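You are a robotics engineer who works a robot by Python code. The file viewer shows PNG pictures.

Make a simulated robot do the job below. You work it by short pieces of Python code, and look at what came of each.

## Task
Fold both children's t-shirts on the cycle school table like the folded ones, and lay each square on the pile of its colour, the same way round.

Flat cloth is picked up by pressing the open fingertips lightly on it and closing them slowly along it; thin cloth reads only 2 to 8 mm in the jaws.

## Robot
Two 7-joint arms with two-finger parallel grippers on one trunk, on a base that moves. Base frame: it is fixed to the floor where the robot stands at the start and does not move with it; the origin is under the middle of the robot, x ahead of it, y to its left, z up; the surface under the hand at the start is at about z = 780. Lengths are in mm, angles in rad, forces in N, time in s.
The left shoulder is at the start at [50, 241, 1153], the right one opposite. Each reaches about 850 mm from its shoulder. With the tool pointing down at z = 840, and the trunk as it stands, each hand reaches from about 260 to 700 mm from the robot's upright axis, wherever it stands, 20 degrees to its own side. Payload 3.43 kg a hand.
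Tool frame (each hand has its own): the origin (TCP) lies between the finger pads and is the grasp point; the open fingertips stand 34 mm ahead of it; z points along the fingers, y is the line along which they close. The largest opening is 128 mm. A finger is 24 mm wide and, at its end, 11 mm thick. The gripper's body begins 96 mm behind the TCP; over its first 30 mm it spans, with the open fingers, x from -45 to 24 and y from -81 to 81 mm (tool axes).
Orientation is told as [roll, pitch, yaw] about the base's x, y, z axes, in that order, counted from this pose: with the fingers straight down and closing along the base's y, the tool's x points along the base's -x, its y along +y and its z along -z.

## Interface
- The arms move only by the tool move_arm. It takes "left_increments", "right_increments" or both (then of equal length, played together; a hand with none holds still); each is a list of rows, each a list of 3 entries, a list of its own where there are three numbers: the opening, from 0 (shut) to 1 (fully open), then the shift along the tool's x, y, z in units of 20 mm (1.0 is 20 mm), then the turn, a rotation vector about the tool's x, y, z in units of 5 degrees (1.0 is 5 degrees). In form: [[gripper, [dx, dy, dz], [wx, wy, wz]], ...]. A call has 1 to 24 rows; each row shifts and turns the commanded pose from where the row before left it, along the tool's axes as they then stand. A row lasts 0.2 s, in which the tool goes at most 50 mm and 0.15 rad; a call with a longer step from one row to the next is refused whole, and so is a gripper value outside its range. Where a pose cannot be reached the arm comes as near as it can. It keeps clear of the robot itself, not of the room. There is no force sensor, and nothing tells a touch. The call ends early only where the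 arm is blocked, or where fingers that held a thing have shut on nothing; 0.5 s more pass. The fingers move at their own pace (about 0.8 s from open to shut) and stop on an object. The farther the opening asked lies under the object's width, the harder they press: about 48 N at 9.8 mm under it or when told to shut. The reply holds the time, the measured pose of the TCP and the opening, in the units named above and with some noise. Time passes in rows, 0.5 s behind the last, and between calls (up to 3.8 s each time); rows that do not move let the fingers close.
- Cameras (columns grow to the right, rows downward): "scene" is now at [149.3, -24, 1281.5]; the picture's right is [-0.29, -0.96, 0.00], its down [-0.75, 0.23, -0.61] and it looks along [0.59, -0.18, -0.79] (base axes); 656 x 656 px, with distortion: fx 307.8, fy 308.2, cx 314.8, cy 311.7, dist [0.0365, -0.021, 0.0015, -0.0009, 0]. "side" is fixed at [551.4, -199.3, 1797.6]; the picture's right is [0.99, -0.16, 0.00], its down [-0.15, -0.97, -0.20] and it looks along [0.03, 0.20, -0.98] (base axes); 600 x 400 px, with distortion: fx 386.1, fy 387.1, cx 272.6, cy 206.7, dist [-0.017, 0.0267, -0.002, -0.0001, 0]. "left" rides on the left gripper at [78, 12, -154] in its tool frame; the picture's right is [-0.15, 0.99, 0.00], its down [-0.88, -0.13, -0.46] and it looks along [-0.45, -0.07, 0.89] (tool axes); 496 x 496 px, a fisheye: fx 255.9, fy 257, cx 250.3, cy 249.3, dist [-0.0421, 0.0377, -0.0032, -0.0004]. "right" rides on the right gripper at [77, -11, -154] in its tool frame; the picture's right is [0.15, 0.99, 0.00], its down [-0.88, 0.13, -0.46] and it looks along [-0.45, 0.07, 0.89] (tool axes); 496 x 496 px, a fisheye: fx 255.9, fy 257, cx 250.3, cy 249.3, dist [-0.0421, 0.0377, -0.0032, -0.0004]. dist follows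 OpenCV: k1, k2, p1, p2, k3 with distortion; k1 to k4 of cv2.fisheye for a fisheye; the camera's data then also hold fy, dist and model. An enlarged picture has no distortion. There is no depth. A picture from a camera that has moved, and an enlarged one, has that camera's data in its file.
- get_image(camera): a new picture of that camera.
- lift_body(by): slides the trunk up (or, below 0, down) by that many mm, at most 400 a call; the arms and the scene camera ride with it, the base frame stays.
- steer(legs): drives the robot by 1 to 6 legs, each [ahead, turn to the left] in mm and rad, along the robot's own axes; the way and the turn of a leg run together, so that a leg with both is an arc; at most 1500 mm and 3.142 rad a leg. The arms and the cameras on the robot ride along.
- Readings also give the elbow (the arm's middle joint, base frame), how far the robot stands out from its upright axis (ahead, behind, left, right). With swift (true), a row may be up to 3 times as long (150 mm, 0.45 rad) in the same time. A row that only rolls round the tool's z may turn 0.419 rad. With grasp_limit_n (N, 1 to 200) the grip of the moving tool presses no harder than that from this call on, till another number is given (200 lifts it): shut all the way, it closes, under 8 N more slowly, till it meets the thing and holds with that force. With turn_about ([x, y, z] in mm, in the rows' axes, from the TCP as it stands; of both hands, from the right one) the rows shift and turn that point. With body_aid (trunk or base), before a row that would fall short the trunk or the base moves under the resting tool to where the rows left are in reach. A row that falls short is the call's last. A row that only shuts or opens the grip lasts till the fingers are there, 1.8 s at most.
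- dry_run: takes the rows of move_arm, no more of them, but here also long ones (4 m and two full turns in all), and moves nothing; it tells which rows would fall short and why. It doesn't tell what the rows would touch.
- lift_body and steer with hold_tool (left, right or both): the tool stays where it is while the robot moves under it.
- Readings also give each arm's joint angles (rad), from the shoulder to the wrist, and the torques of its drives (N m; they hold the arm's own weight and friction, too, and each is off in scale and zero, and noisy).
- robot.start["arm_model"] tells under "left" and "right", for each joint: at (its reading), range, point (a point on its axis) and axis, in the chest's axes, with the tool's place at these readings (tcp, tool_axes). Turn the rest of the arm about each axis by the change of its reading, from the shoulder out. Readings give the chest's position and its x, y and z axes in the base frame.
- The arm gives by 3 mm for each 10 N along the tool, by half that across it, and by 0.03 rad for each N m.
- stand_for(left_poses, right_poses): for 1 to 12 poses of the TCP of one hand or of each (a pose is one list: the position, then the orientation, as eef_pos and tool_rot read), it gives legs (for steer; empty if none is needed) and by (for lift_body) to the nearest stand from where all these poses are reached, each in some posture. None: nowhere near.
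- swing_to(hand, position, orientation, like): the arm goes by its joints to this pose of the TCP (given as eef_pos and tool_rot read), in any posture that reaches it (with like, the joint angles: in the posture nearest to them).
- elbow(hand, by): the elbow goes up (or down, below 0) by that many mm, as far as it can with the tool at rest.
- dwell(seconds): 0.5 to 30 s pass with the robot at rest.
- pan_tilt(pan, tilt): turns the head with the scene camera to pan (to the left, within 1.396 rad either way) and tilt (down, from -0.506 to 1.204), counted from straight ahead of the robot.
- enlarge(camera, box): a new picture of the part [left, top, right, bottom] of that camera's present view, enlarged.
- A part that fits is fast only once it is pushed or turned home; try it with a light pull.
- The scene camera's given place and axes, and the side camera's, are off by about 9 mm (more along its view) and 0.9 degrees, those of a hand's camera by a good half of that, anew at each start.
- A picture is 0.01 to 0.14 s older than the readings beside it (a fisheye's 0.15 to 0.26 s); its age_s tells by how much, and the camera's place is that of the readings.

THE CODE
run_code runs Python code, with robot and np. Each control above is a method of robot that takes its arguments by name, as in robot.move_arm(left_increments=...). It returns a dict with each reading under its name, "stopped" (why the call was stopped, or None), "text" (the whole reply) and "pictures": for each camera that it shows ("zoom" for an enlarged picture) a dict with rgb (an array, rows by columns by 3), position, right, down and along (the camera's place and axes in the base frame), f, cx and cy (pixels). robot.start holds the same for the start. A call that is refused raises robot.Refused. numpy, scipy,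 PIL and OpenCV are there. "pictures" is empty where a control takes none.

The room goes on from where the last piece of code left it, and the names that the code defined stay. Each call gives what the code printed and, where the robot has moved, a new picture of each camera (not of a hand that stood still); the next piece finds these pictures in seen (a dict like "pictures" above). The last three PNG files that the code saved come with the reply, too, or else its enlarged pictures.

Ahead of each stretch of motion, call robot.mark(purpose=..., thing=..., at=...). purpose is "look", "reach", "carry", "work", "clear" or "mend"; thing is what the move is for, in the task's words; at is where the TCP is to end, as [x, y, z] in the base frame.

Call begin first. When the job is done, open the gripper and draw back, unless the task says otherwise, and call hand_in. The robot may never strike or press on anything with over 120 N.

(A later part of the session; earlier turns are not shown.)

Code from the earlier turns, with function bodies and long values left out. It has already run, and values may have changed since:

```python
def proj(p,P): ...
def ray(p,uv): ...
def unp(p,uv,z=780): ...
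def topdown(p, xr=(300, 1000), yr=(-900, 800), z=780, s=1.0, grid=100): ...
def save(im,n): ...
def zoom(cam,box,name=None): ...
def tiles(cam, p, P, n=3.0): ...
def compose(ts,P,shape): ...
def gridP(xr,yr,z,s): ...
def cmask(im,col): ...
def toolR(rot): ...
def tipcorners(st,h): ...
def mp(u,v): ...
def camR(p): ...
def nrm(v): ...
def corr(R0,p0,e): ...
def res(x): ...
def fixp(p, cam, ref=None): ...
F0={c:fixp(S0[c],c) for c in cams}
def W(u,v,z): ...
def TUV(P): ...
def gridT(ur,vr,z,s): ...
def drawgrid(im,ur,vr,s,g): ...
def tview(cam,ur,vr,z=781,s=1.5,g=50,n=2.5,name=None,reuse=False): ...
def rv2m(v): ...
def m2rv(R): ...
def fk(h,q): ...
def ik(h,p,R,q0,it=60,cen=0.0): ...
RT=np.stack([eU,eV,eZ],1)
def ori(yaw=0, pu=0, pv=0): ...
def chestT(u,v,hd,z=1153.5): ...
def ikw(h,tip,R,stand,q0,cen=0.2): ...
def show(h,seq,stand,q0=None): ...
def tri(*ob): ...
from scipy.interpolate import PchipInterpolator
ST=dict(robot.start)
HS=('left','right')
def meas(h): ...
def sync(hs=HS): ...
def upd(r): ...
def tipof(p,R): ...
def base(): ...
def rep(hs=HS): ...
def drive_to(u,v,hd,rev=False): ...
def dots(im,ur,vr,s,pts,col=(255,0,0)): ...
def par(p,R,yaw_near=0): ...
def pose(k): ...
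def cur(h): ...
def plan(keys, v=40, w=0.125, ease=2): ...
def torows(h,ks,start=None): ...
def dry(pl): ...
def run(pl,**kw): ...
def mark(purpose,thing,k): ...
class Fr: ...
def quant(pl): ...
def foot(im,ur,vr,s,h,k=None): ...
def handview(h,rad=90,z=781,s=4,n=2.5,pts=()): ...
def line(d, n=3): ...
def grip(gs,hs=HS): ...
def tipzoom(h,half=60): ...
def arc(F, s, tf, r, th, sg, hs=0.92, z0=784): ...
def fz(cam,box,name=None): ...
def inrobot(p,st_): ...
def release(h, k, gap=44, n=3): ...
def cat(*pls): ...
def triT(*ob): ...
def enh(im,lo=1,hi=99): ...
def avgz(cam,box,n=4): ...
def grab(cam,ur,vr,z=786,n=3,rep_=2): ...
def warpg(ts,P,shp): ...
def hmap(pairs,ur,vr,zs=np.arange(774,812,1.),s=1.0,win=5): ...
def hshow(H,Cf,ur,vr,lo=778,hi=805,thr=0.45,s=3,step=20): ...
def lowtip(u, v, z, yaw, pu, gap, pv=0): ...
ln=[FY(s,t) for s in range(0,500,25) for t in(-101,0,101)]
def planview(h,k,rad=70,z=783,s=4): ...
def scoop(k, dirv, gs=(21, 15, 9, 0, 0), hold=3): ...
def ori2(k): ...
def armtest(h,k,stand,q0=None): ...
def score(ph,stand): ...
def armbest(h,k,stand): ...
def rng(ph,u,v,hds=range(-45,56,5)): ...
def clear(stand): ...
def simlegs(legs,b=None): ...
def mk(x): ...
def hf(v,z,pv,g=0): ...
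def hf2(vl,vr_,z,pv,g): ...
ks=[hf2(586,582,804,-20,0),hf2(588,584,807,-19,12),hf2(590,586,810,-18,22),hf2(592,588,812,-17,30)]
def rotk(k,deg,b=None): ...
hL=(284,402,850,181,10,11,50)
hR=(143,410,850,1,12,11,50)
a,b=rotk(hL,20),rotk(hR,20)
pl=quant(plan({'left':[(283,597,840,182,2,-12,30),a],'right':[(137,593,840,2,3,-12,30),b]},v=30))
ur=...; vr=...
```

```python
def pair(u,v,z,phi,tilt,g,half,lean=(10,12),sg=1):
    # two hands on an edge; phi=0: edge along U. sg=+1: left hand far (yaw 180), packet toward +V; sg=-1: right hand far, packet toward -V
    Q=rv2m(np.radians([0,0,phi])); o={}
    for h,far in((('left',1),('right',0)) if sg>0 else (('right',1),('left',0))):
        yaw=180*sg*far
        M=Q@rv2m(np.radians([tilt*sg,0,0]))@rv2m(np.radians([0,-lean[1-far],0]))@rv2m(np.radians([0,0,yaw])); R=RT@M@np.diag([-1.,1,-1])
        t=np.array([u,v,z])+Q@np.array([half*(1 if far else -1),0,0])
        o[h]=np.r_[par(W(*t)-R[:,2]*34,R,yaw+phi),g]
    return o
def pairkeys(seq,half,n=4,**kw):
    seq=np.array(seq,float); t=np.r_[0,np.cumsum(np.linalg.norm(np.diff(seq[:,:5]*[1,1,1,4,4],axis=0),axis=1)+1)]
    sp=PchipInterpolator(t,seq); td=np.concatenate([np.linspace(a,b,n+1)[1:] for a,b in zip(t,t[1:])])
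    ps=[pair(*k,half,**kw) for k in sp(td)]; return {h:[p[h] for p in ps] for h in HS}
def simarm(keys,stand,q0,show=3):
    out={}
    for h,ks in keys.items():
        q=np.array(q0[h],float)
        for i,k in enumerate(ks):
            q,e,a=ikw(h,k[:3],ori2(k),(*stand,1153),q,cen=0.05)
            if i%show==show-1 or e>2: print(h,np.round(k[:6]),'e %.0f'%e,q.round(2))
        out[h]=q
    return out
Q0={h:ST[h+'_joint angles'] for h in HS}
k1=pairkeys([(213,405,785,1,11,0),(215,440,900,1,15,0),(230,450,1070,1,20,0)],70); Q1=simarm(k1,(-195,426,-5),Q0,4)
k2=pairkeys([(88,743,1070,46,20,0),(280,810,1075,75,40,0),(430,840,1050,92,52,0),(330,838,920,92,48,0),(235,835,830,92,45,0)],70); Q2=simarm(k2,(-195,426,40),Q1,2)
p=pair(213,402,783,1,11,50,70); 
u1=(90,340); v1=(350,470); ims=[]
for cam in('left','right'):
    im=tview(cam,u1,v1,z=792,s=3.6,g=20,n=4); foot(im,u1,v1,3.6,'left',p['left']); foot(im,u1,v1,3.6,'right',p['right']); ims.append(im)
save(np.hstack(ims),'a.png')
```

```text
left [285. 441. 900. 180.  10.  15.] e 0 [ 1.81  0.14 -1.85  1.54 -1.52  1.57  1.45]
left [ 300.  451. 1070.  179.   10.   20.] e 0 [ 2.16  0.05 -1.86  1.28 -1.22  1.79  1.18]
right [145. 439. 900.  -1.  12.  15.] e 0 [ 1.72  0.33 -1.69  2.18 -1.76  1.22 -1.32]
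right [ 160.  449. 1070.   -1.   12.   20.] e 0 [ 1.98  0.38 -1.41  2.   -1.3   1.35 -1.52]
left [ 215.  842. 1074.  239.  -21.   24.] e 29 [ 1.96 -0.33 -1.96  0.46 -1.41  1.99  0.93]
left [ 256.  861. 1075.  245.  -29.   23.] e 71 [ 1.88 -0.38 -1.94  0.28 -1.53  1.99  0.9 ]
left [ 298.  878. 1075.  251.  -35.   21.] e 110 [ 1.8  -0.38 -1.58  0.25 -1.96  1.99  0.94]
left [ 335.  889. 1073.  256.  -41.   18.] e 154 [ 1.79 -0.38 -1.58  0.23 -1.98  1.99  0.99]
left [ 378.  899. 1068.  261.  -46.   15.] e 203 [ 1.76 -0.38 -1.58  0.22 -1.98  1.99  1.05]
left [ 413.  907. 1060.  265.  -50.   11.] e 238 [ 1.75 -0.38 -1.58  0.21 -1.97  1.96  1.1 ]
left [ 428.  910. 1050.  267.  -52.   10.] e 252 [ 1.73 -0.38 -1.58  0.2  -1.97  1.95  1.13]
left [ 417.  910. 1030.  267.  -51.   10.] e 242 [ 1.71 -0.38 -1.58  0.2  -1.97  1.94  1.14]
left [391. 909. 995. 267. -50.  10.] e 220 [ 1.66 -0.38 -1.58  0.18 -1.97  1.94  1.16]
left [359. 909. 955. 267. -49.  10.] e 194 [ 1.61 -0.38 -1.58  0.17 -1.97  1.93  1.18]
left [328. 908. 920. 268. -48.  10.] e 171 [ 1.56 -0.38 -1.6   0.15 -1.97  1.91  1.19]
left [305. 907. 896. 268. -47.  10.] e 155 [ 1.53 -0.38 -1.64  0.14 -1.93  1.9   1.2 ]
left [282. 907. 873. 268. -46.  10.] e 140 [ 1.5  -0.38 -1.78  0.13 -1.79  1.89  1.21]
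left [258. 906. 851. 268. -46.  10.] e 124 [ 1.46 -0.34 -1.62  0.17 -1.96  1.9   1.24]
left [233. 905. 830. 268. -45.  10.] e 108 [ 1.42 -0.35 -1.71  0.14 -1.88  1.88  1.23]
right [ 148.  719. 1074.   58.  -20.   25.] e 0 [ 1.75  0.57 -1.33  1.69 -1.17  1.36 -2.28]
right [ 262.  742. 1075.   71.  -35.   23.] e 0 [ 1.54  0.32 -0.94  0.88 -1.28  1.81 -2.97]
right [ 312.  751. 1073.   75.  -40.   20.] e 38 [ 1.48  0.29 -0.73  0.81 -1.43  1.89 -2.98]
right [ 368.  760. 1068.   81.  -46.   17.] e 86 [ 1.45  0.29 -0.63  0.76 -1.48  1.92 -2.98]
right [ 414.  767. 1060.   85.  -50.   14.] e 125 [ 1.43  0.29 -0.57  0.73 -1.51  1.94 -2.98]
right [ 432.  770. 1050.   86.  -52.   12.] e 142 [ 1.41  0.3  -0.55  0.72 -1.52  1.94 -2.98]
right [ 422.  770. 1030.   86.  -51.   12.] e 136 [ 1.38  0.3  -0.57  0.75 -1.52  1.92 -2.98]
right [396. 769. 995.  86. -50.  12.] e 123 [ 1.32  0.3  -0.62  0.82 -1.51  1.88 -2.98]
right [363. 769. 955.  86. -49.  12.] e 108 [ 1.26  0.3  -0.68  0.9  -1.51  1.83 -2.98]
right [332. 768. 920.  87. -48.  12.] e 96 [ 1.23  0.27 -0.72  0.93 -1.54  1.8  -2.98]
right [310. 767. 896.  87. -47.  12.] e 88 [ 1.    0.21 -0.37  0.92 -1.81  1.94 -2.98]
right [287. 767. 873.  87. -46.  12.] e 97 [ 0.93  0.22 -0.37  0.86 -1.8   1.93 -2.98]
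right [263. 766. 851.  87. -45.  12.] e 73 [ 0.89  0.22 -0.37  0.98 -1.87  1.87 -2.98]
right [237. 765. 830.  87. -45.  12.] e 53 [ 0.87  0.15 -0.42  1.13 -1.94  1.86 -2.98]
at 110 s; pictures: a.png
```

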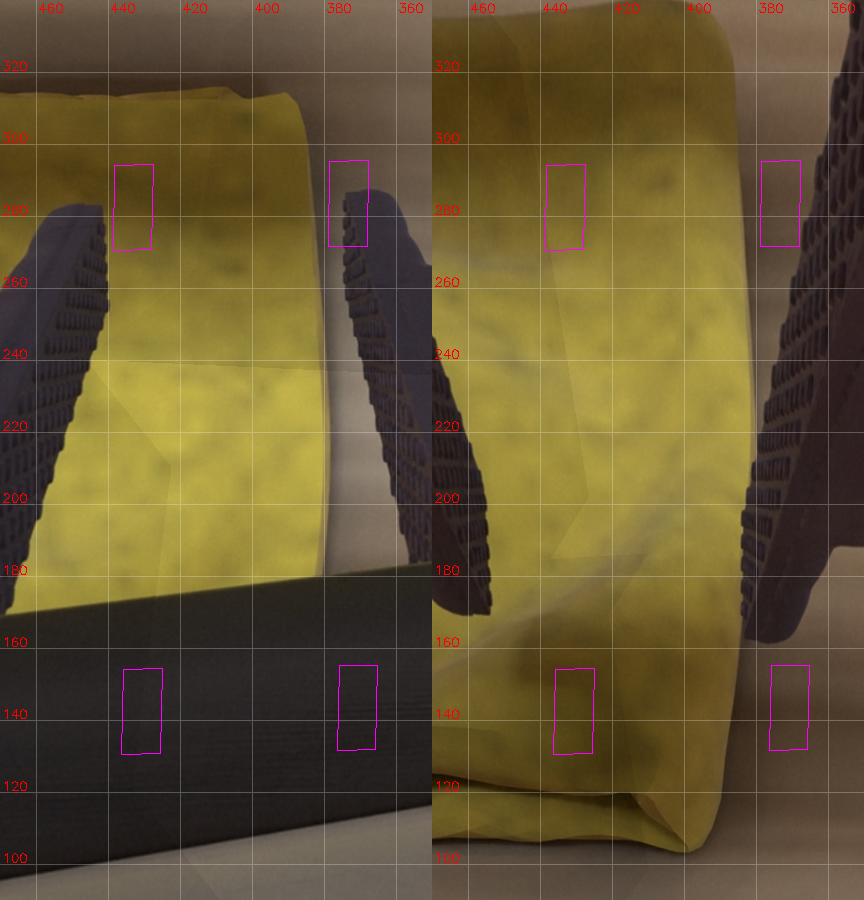

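```python
k1=pairkeys([(213,405,785,1,11,0),(215,440,900,1,8,0),(230,450,1070,1,-10,0)],70); Q1=simarm(k1,(-195,426,-5),Q0,8)
for hd in(38,43):
    print('heading',hd)
    c=rotk((230,450,1070,0,0,0,0),hd+5,b=(-195,426))
    k2=pairkeys([(c[0],c[1],1070,hd+6,-10,0),(280,810,1070,75,-35,0),(430,840,1045,92,-52,0),(330,838,920,92,-48,0),(235,835,830,92,-42,0),(200,835,850,92,-38,0)],70); Q2=simarm(k2,(-195,426,hd),Q1,4)
```

```text
left [ 300.  451. 1070.  182.   10.  -10.] e 0 [ 2.03  0.5  -1.61  1.63 -1.27  1.51  1.27]
right [ 160.  449. 1070.    2.   12.  -10.] e 0 [ 2.22 -0.05 -1.59  1.62 -1.14  1.66 -1.63]
heading 38
left [ 298.  878. 1070.  258.   36.    1.] e 0 [ 1.86  0.44 -1.6   1.27 -1.49  1.12  1.57]
left [ 428.  910. 1045.  277.   51.   13.] e 0 [ 1.69  0.16 -1.62  0.9  -1.84  0.77  1.92]
left [328. 908. 920. 276.  47.  13.] e 0 [ 1.48  0.49 -1.62  1.44 -2.23  0.8   2.24]
left [233. 905. 830. 276.  41.  12.] e 0 [ 1.19  0.69 -1.46  1.7  -2.42  0.91  2.23]
left [198. 905. 850. 275.  37.  12.] e 0 [ 1.17  0.76 -1.35  1.81 -2.33  1.06  2.15]
right [ 262.  742. 1070.   79.   37.    3.] e 0 [ 2.16  0.   -1.88  1.4  -1.55  1.59 -2.56]
right [ 432.  770. 1045.   98.   51.   16.] e 0 [ 2.03  0.16 -2.09  1.35 -1.98  1.23 -2.87]
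right [332. 768. 920.  97.  47.  15.] e 0 [ 1.87  0.04 -2.13  1.54 -2.1   1.31 -2.51]
right [237. 765. 830.  97.  41.  15.] e 0 [ 1.69 -0.08 -2.11  1.57 -2.15  1.38 -2.31]
right [202. 765. 850.  96.  37.  14.] e 0 [ 1.74 -0.09 -2.04  1.62 -2.06  1.41 -2.31]
heading 43
left [ 298.  878. 1070.  258.   36.    1.] e 0 [ 1.84  0.29 -1.59  1.14 -1.46  1.11  1.49]
left [ 428.  910. 1045.  277.   51.   13.] e 0 [ 1.68 -0.03 -1.6   0.68 -1.73  0.74  1.76]
left [328. 908. 920. 276.  47.  13.] e 0 [ 1.52  0.34 -1.67  1.32 -2.15  0.74  2.19]
left [233. 905. 830. 276.  41.  12.] e 0 [ 1.25  0.56 -1.53  1.6  -2.37  0.87  2.2 ]
left [198. 905. 850. 275.  37.  12.] e 0 [ 1.24  0.63 -1.43  1.72 -2.3   1.02  2.12]
right [ 262.  742. 1070.   79.   37.    3.] e 0 [ 2.19  0.11 -1.91  1.5  -1.54  1.62 -2.5 ]
right [ 432.  770. 1045.   98.   51.   16.] e 0 [ 2.06  0.28 -2.12  1.47 -2.01  1.28 -2.82]
right [332. 768. 920.  97.  47.  15.] e 0 [ 1.89  0.16 -2.14  1.64 -2.12  1.36 -2.45]
right [237. 765. 830.  97.  41.  15.] e 0 [ 1.71  0.01 -2.13  1.66 -2.16  1.42 -2.24]
right [202. 765. 850.  96.  37.  14.] e 0 [ 1.76 -0.   -2.06  1.71 -2.06  1.43 -2.24]
at 110 s; pictures: none, as the robot has not moved
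```

```python
p=pair(213,405.5,785.3,2,8,48,70,lean=(9,11)); ph=pair(213,403,822,2,8,48,70,lean=(9,11))
pl=quant(plan({h:[ph[h],p[h]] for h in HS},v=16,ease=1))
if 'every row' in dry(pl):
    mark('reach','yellow t-shirt',pl['left'][-1]); r=run(pl); rep()
    save(np.hstack([tipzoom('left',90),tipzoom('right',90)]),'a.png')
```

```text
DRY 6 rows: every row is in reach
t 112.1 base [-196.   423.5   -4.8] chest [-194.9  426.  1152.9]
left tip [283.  407.4 786.5] cmd [283.  407.9 785.3] dR [ 0.3  0.  -0. ] gap 46.9 q [ 1.59  0.09 -1.93  1.46 -1.68  1.35  1.52] tq [11.   0.4  7.2 -0.1  0.   0.   0. ]
right tip [142.8 402.9 786.8] cmd [143.  403.1 785.3] dR [ 0.3 -0.3  0.1] gap 47.1 q [ 1.59  0.3  -1.96  2.13 -2.    1.13 -1.3 ] tq [ 9.6 -1.   3.6  0.1 -0.1 -0.1 -0. ]
at 112 s; pictures: scene, right, left, side, a.png
```

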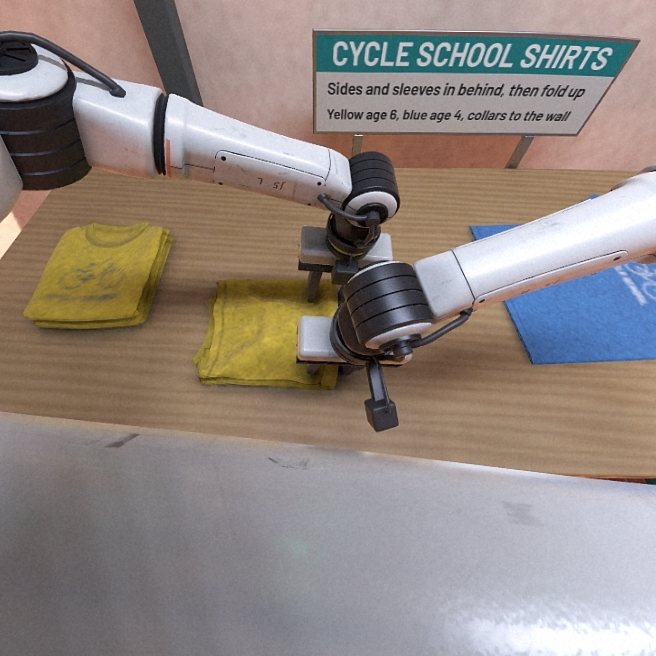

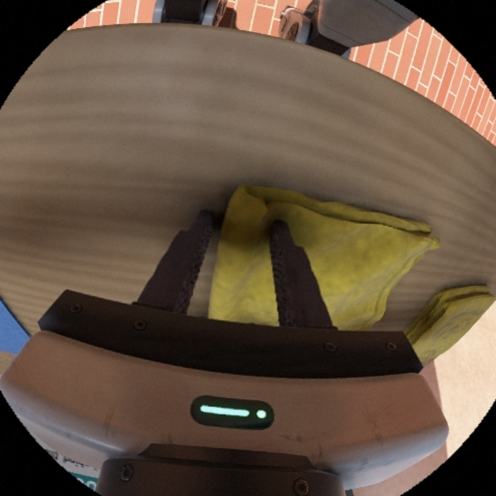

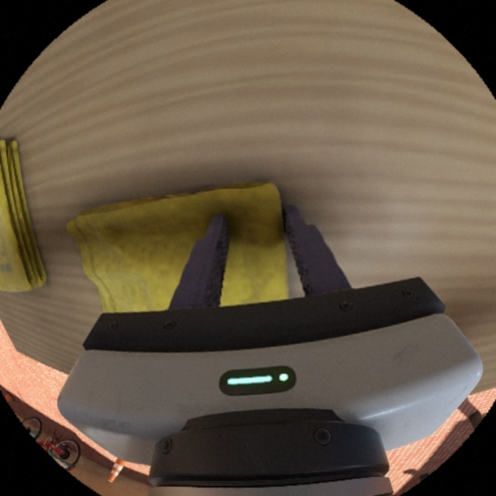

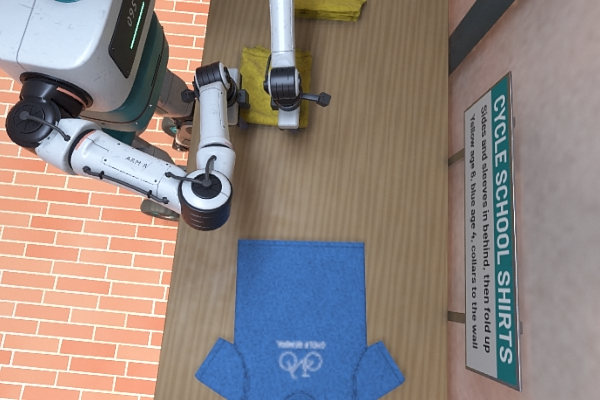

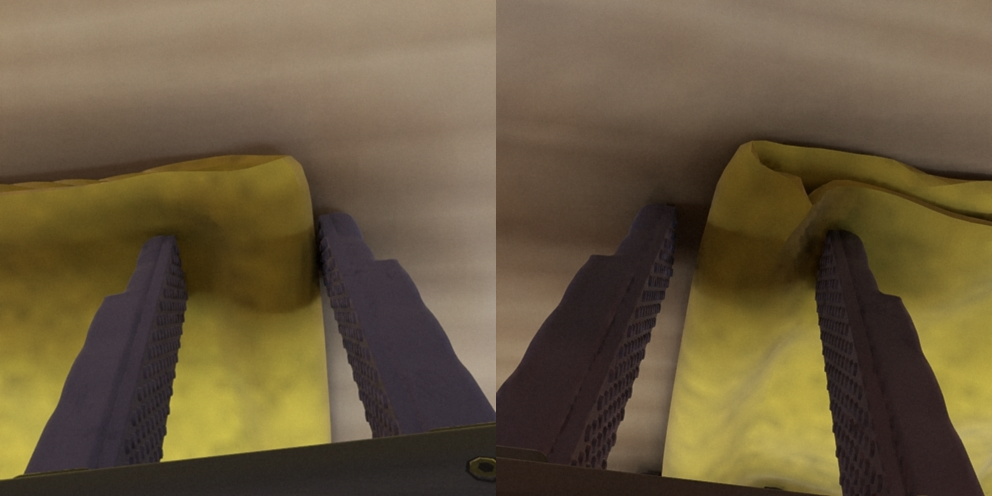

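```python
pl={h:scoop(cur(h),(0,-1),gs=(42,36,30,24,17,9,0,0),hold=10) for h in HS}
for h in HS: pl[h][:,2]+=np.linspace(-0.3,0.8,8)
mark('reach','yellow t-shirt',pl['left'][-1]); r=run(pl)
if r.get('stopped'):
    sync(); run(grip([0]))
rep()
save(np.hstack([tipzoom('left',90),tipzoom('right',90)]),'a.png')
```

```text
t 114.6 base [-196.   423.6   -4.8] chest [-195.3  425.9 1152.8]
left tip [282.5 426.2 788.1] cmd [283.  426.9 786.1] dR [ 0.2 -0.3 -0.3] gap 9.1 q [ 1.6   0.15 -1.94  1.53 -1.7   1.34  1.52] tq [10.1  1.1  6.1 -0.5 -0.1  0.2  0. ]
right tip [143.6 422.3 789.5] cmd [143.  422.1 786.1] dR [-0.1 -0.1  0.1] gap 8.4 q [ 1.59  0.23 -1.94  2.08 -1.97  1.15 -1.29] tq [ 8.7 -0.   2.5 -0.4  0.2 -0.1 -0.1]
at 115 s; pictures: scene, right, left, side, a.png
```

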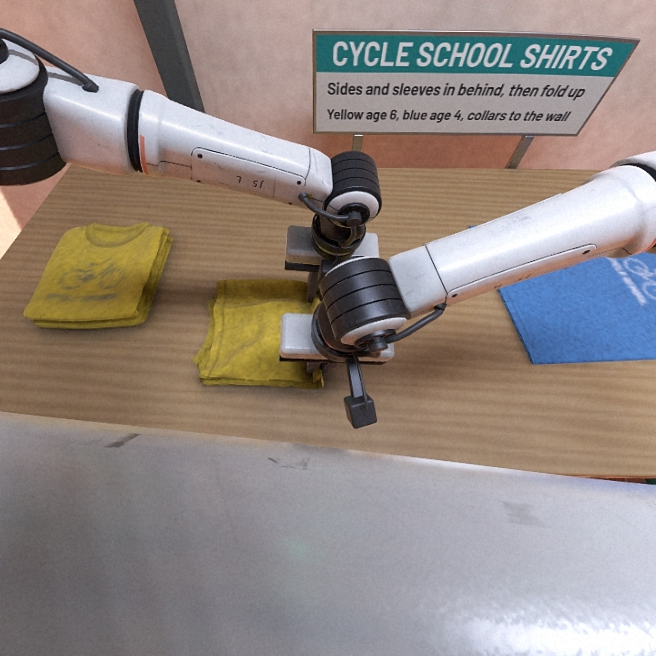

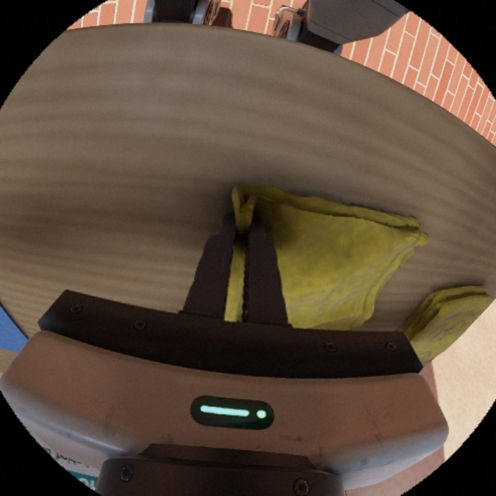

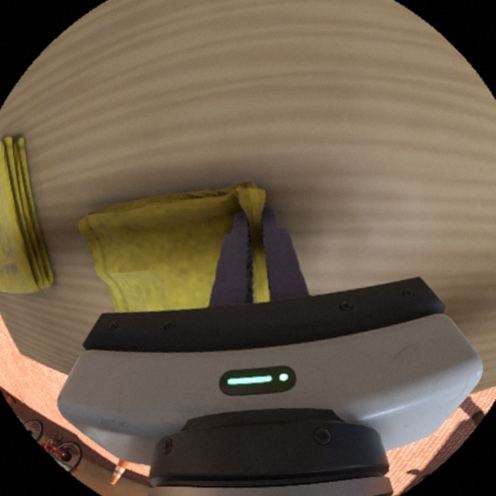

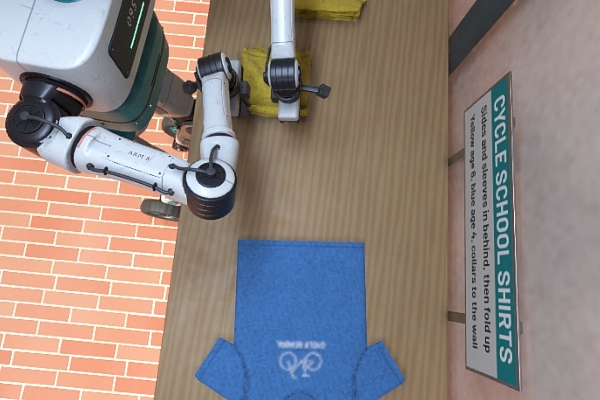

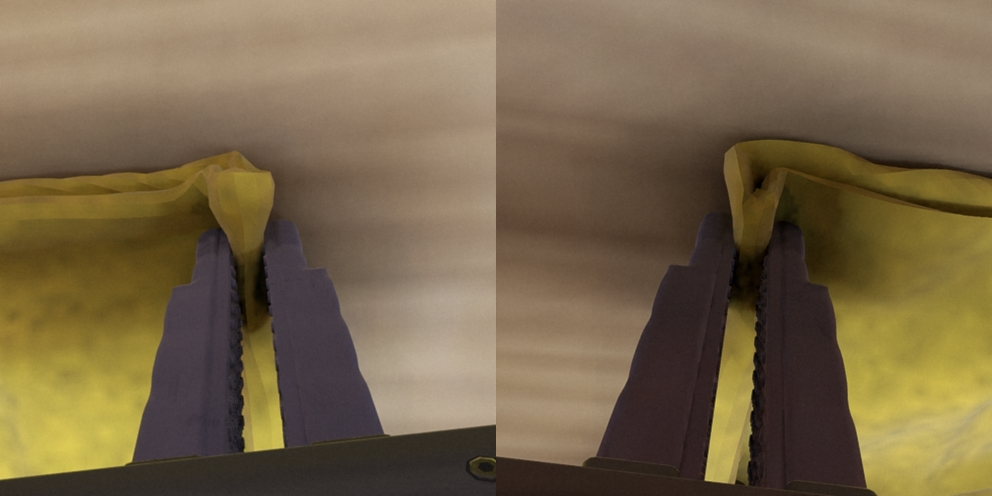

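```python
LN=(9,11)
k1=pairkeys([(213,424.5,786,2,8,0),(213,440,840,2,8,0),(213,470,935,2,4,0),(218,480,1010,3,-3,0),(228,475,1050,5,-8,0)],70,n=2,lean=LN)
pl=plan(k1,v=28)
if 'every row' in dry(pl):
    mark('carry','yellow t-shirt',pl['left'][-1]); r=run(pl); rep()
    fz('side',[200,0,380,140],'a.png')
```

```text
DRY 12 rows: every row is in reach
t 122.1 base [-196.   423.6   -4.8] chest [-194.5  426.  1153. ]
left tip [ 297.6  480.9 1050.5] cmd [ 297.7  481.1 1050. ] dR [ 0.2 -0.1 -0. ] gap 8.7 q [ 1.98  0.56 -1.59  1.69 -1.32  1.55  1.33] tq [10.8 -0.3  9.  -2.3 -0.3 -0.6  0.1]
right tip [ 158.3  468.6 1050.2] cmd [ 158.3  468.9 1050. ] dR [0.2 0.3 0.2] gap 7.6 q [ 2.05 -0.07 -1.48  1.63 -1.28  1.72 -1.62] tq [11.   3.9  4.8 -2.2 -0.1  0.2 -0.1]
at 122 s; pictures: scene, right, left, side, a.png
```

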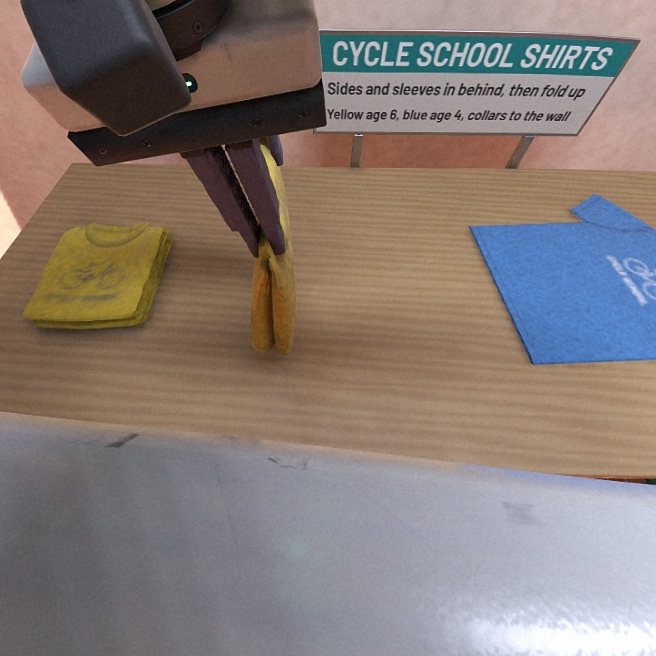

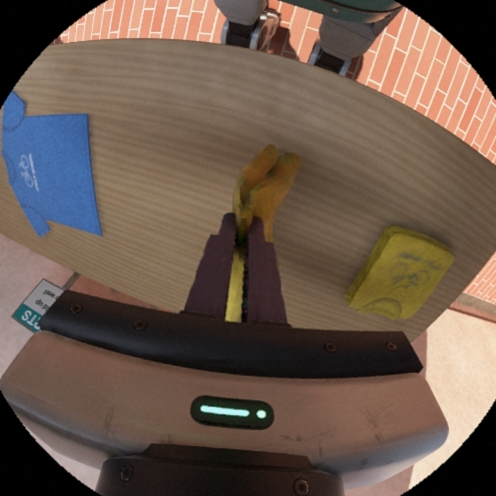

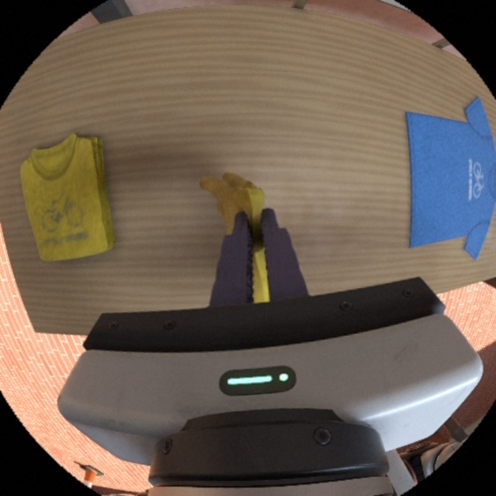

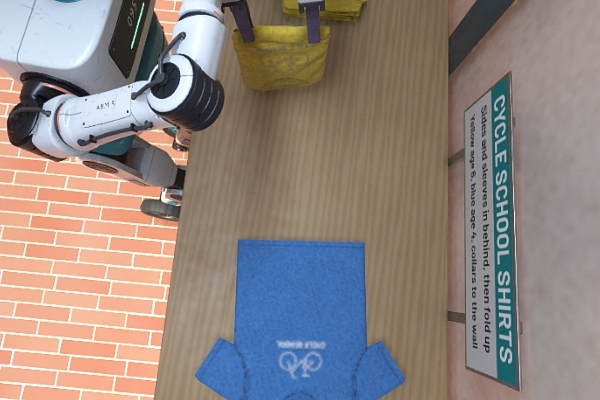

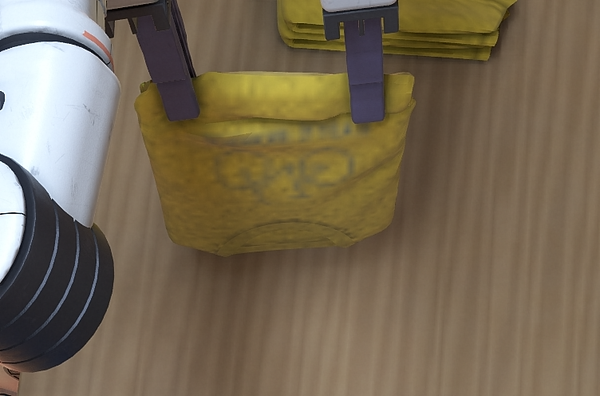

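```python
print(simlegs([[0,np.radians(47)]]))
mark('carry','yellow t-shirt',(235,835,830,0,0,0,0))
r=upd(robot.steer(legs=[[0,float(np.radians(47.5))]])); sync(); YN={'left':230,'right':50}; rep()
def pairnow():
    a,b=cur('left'),cur('right'); c=(a+b)/2; d=a[:2]-b[:2]
    return c[0],c[1],c[2],np.degrees(np.arctan2(d[1],d[0])),np.linalg.norm(d)/2
pn=pairnow(); print(np.round(pn,1))
k2=pairkeys([(*pn[:4],-8,0),(270,812,1052,75,-30,0),(425,843,1048,92,-50,0)],70,n=3,lean=LN)
pl=plan(k2,v=30,w=0.1); dry(pl)
a=tview('scene',(170,500),(690,1000),z=810,s=2,n=3); save(a,'a.png')
```

```text
(array([-196.02530595,  423.63118673,   42.16213919]), np.float64(51.56594317826969))
STOPPED stopped in leg 1: the robot was blocked (the scanner: something stands in the base's way); the commanded pose is now the measured one
t 129.2 base [-194.5  426.    39.2] chest [-194.5  426.1 1153. ]
left tip [ 120.7  808.2 1049.7] cmd [ 120.7  808.2 1049.7] dR [0. 0. 0.] gap 8.6 q [ 1.98  0.56 -1.59  1.7  -1.32  1.55  1.33] tq [10.8  0.3  8.8 -2.6 -0.3 -0.4  0.3]
right tip [  28.5  702.4 1050.1] cmd [  28.5  702.4 1050.1] dR [0. 0. 0.] gap 7.4 q [ 2.05 -0.08 -1.48  1.63 -1.28  1.72 -1.62] tq [10.9  3.7  5.  -2.9 -0.   0.2 -0.2]
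[  74.6  755.3 1049.9   48.9   70.1]
DRY 15 rows: every row is in reach
at 130 s; pictures: scene, right, left, side, a.png
```

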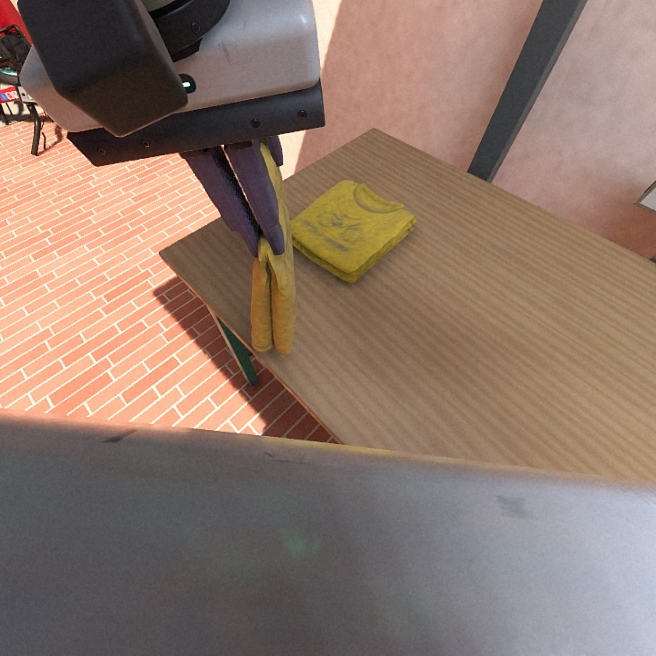

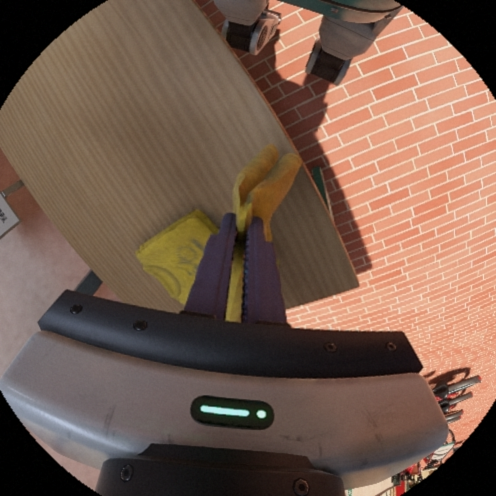

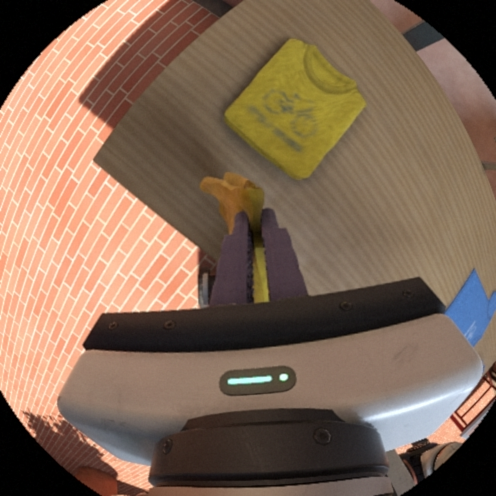

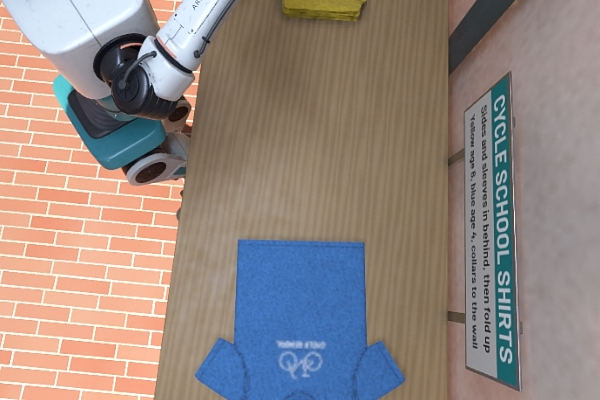

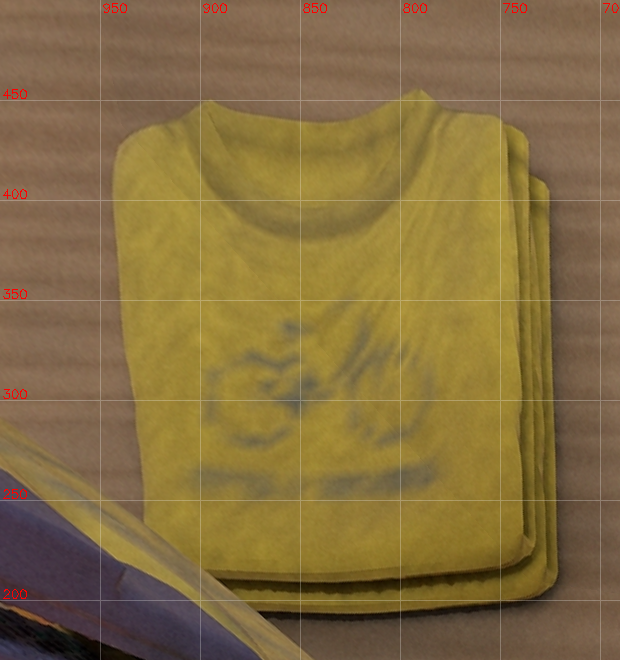

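```python
mark('carry','yellow t-shirt',pl['left'][-1]); r=run(pl); YN={'left':270,'right':90}; rep()
fz('scene',[280,80,460,300],'a.png')
save(np.hstack([tipzoom('left',150),tipzoom('right',150)]),'b.png')
```

```text
t 133.2 base [-194.5  426.    39.2] chest [-194.4  425.9 1152.8]
left tip [ 422.2  912.1 1048.5] cmd [ 422.6  913.  1048. ] dR [ 0.3 -0.   0.1] gap 8.0 q [ 1.72  0.12 -1.62  0.83 -1.74  0.8   1.82] tq [14.8  1.2  7.4 -1.8 -0.2 -1.3  0.1]
right tip [ 427.3  772.2 1048.1] cmd [ 427.4  773.  1048. ] dR [-0.1  0.2  0.3] gap 7.4 q [ 1.98  0.2  -1.98  1.34 -2.    1.32 -2.94] tq [15.9  0.9  4.2 -3.8 -0.9  0.1 -0.2]
at 134 s; pictures: scene, right, left, side, a.png, b.png
```

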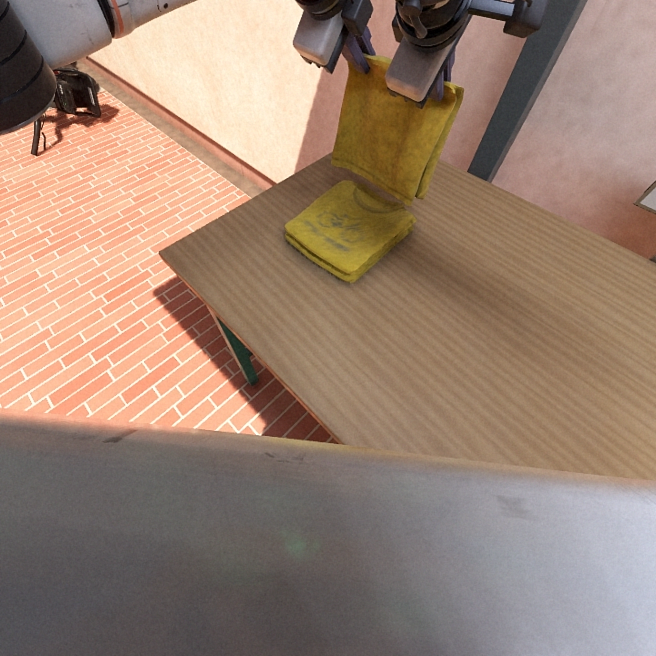

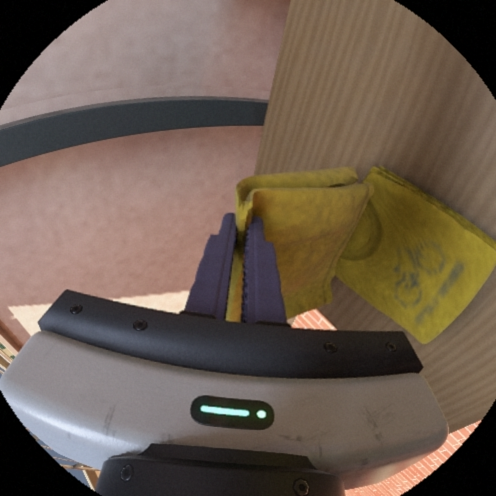

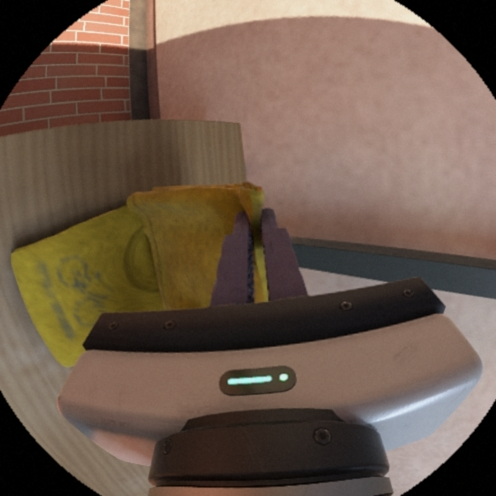

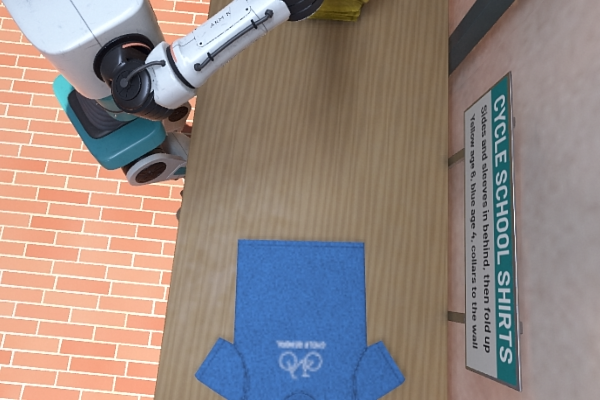

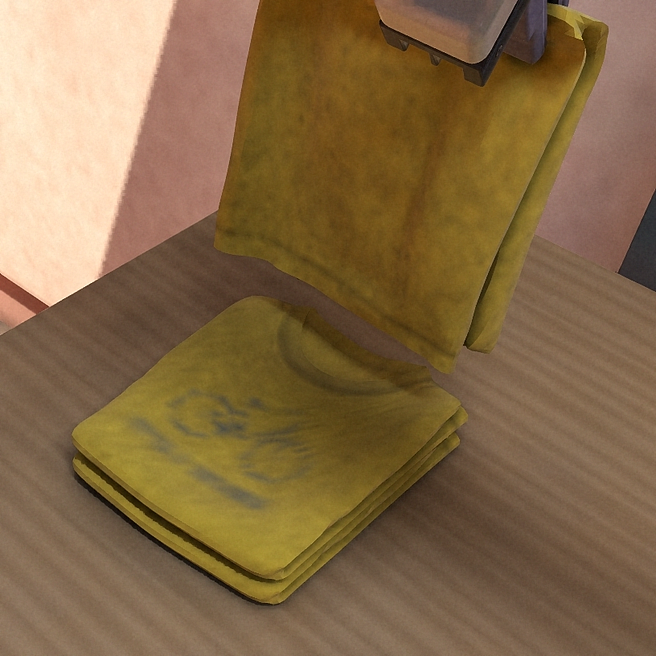

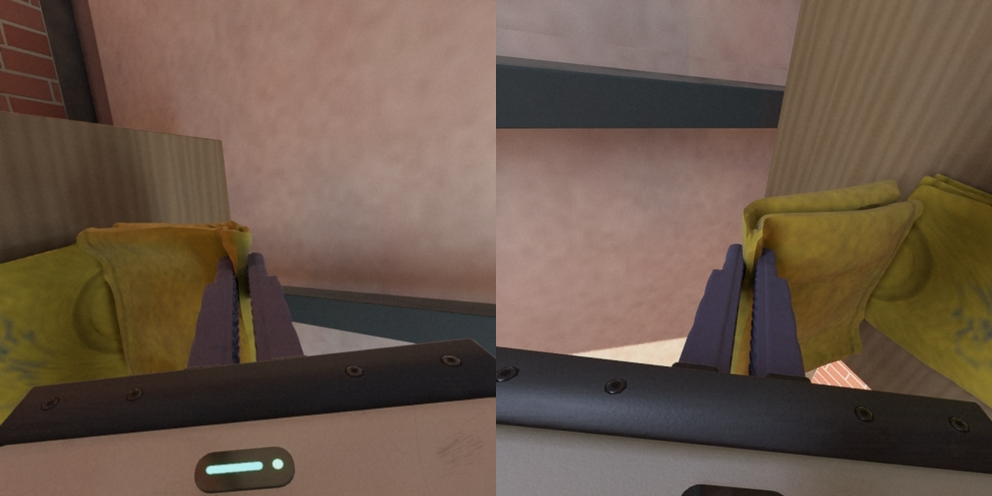

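```python
def tipz(h,half):
    p=robot.get_image(camera=h)['pictures'][h]; P_,R_=meas(h); c=proj(fixp(p,h),P_+R_[:,2]*30)[0]
    return fixp(zoom(h,[c[0]-half,c[1]-half,c[0]+half,c[1]+half]),h,p)
zS=fz('scene',[280,80,460,300]); zL=tipz('left',150); zR=tipz('right',150)
print('hem R',triT((zS,(450,372)),(zR,(422,208))))
print('hem L',triT((zS,(216,248)),(zR,(366,345)),(zL,(80,238))))
print('shoulder R',triT((zS,(485,351)),(zR,(401,190))))
print('pile near R corner',triT((zS,(277,578)),(F0['side'],(286,12))))
```

```text
hem R (array([419., 757., 846.]), [np.float64(2.7), np.float64(2.7)])
hem L (array([392., 945., 861.]), [np.float64(4.8), np.float64(3.9), np.float64(1.6)])
shoulder R (array([444., 748., 854.]), [np.float64(2.4), np.float64(2.4)])
pile near R corner (array([230., 737., 797.]), [np.float64(4.7), np.float64(4.7)])
at 135 s; pictures: 535_zoom.png, 537_zoom.png, 539_zoom.png
```

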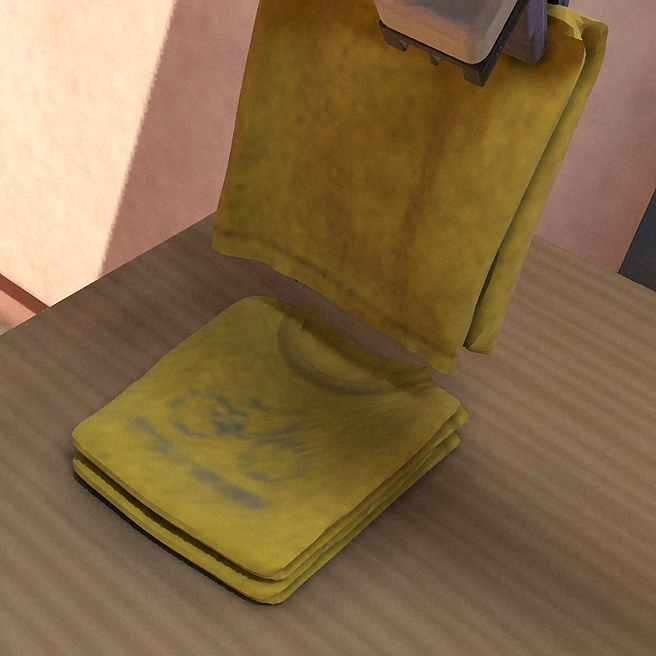

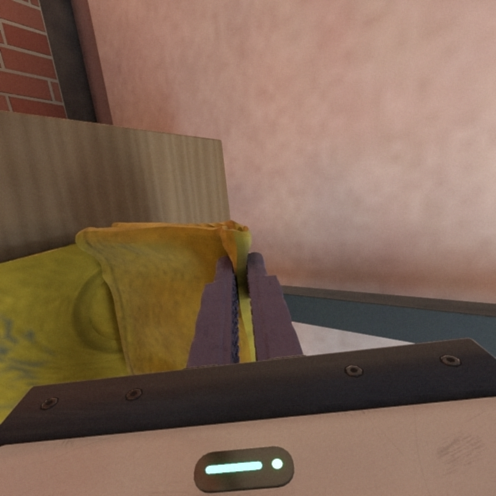

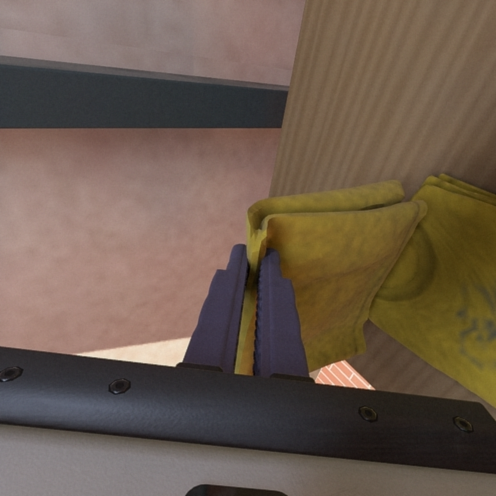

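```python
for u,tl in((485,-58),(475,-56),(465,-54)):
    k3=pairkeys([(425,843,1048,92,-50,0),(u-4,842,1032,92,tl,0),(u,842,1004,92,tl,0),(430,841,992,92,-54,0),(385,840,962,92,-52,0),(335,838,915,92,-50,0)],70,n=2,lean=LN)
    pl=plan(k3,v=18,w=0.1); t=dry(pl)
    if 'every row' in t: break
print(u,tl)
```

```text
DRY 17 rows: every row is in reach
485 -58
at 135 s; pictures: scene, side
```

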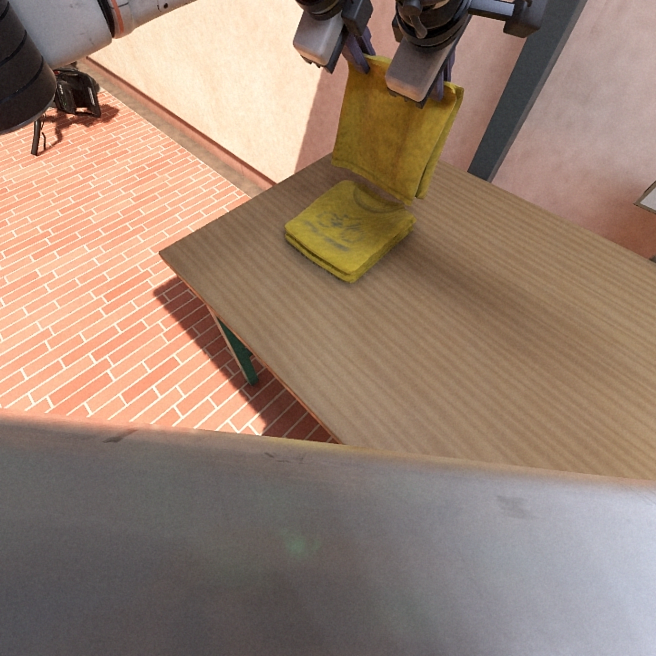

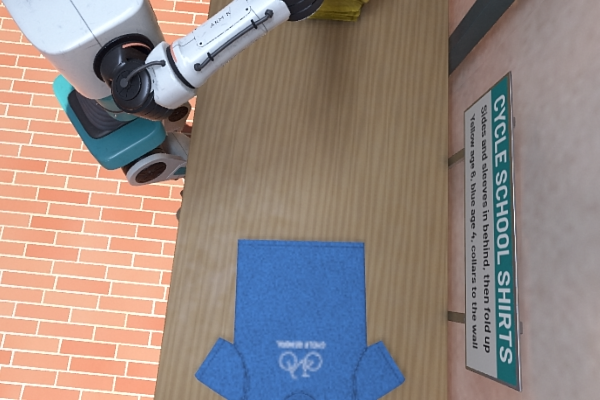

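```python
k3=pairkeys([(425,843,1048,92,-50,0),(481,840,1032,92,-58,0),(485,839,1002,92,-58,0),(430,839,988,92,-54,0),(388,839,962,92,-52,0)],70,n=2,lean=LN)
pl=plan(k3,v=16,w=0.1)
if 'every row' in dry(pl):
    mark('carry','yellow t-shirt',pl['left'][-1]); r=run(pl); rep()
    fz('scene',[280,130,440,290],'a.png'); save(np.hstack([tipzoom('left',150),tipzoom('right',150)]),'b.png'); fz('side',[275,0,385,60],'c.png')
```

```text
DRY 15 rows: every row is in reach
t 138.0 base [-194.5  426.    39.2] chest [-194.5  426.  1153.1]
left tip [385.  908.5 962.4] cmd [385.6 909.  962. ] dR [ 0.2 -0.5 -0.1] gap 8.0 q [ 1.62  0.3  -1.76  1.18 -2.03  0.62  2.19] tq [13.8  0.8  9.1 -1.3 -0.4 -1.   0.1]
right tip [390.3 768.2 962. ] cmd [390.4 769.  962. ] dR [-0.  -0.2 -0.1] gap 7.2 q [ 1.87  0.15 -2.06  1.48 -2.17  1.35 -2.66] tq [16.   1.4  4.4 -2.5 -0.7  0.4 -0.1]
at 138 s; pictures: scene, right, left, side, a.png, b.png, c.png
```

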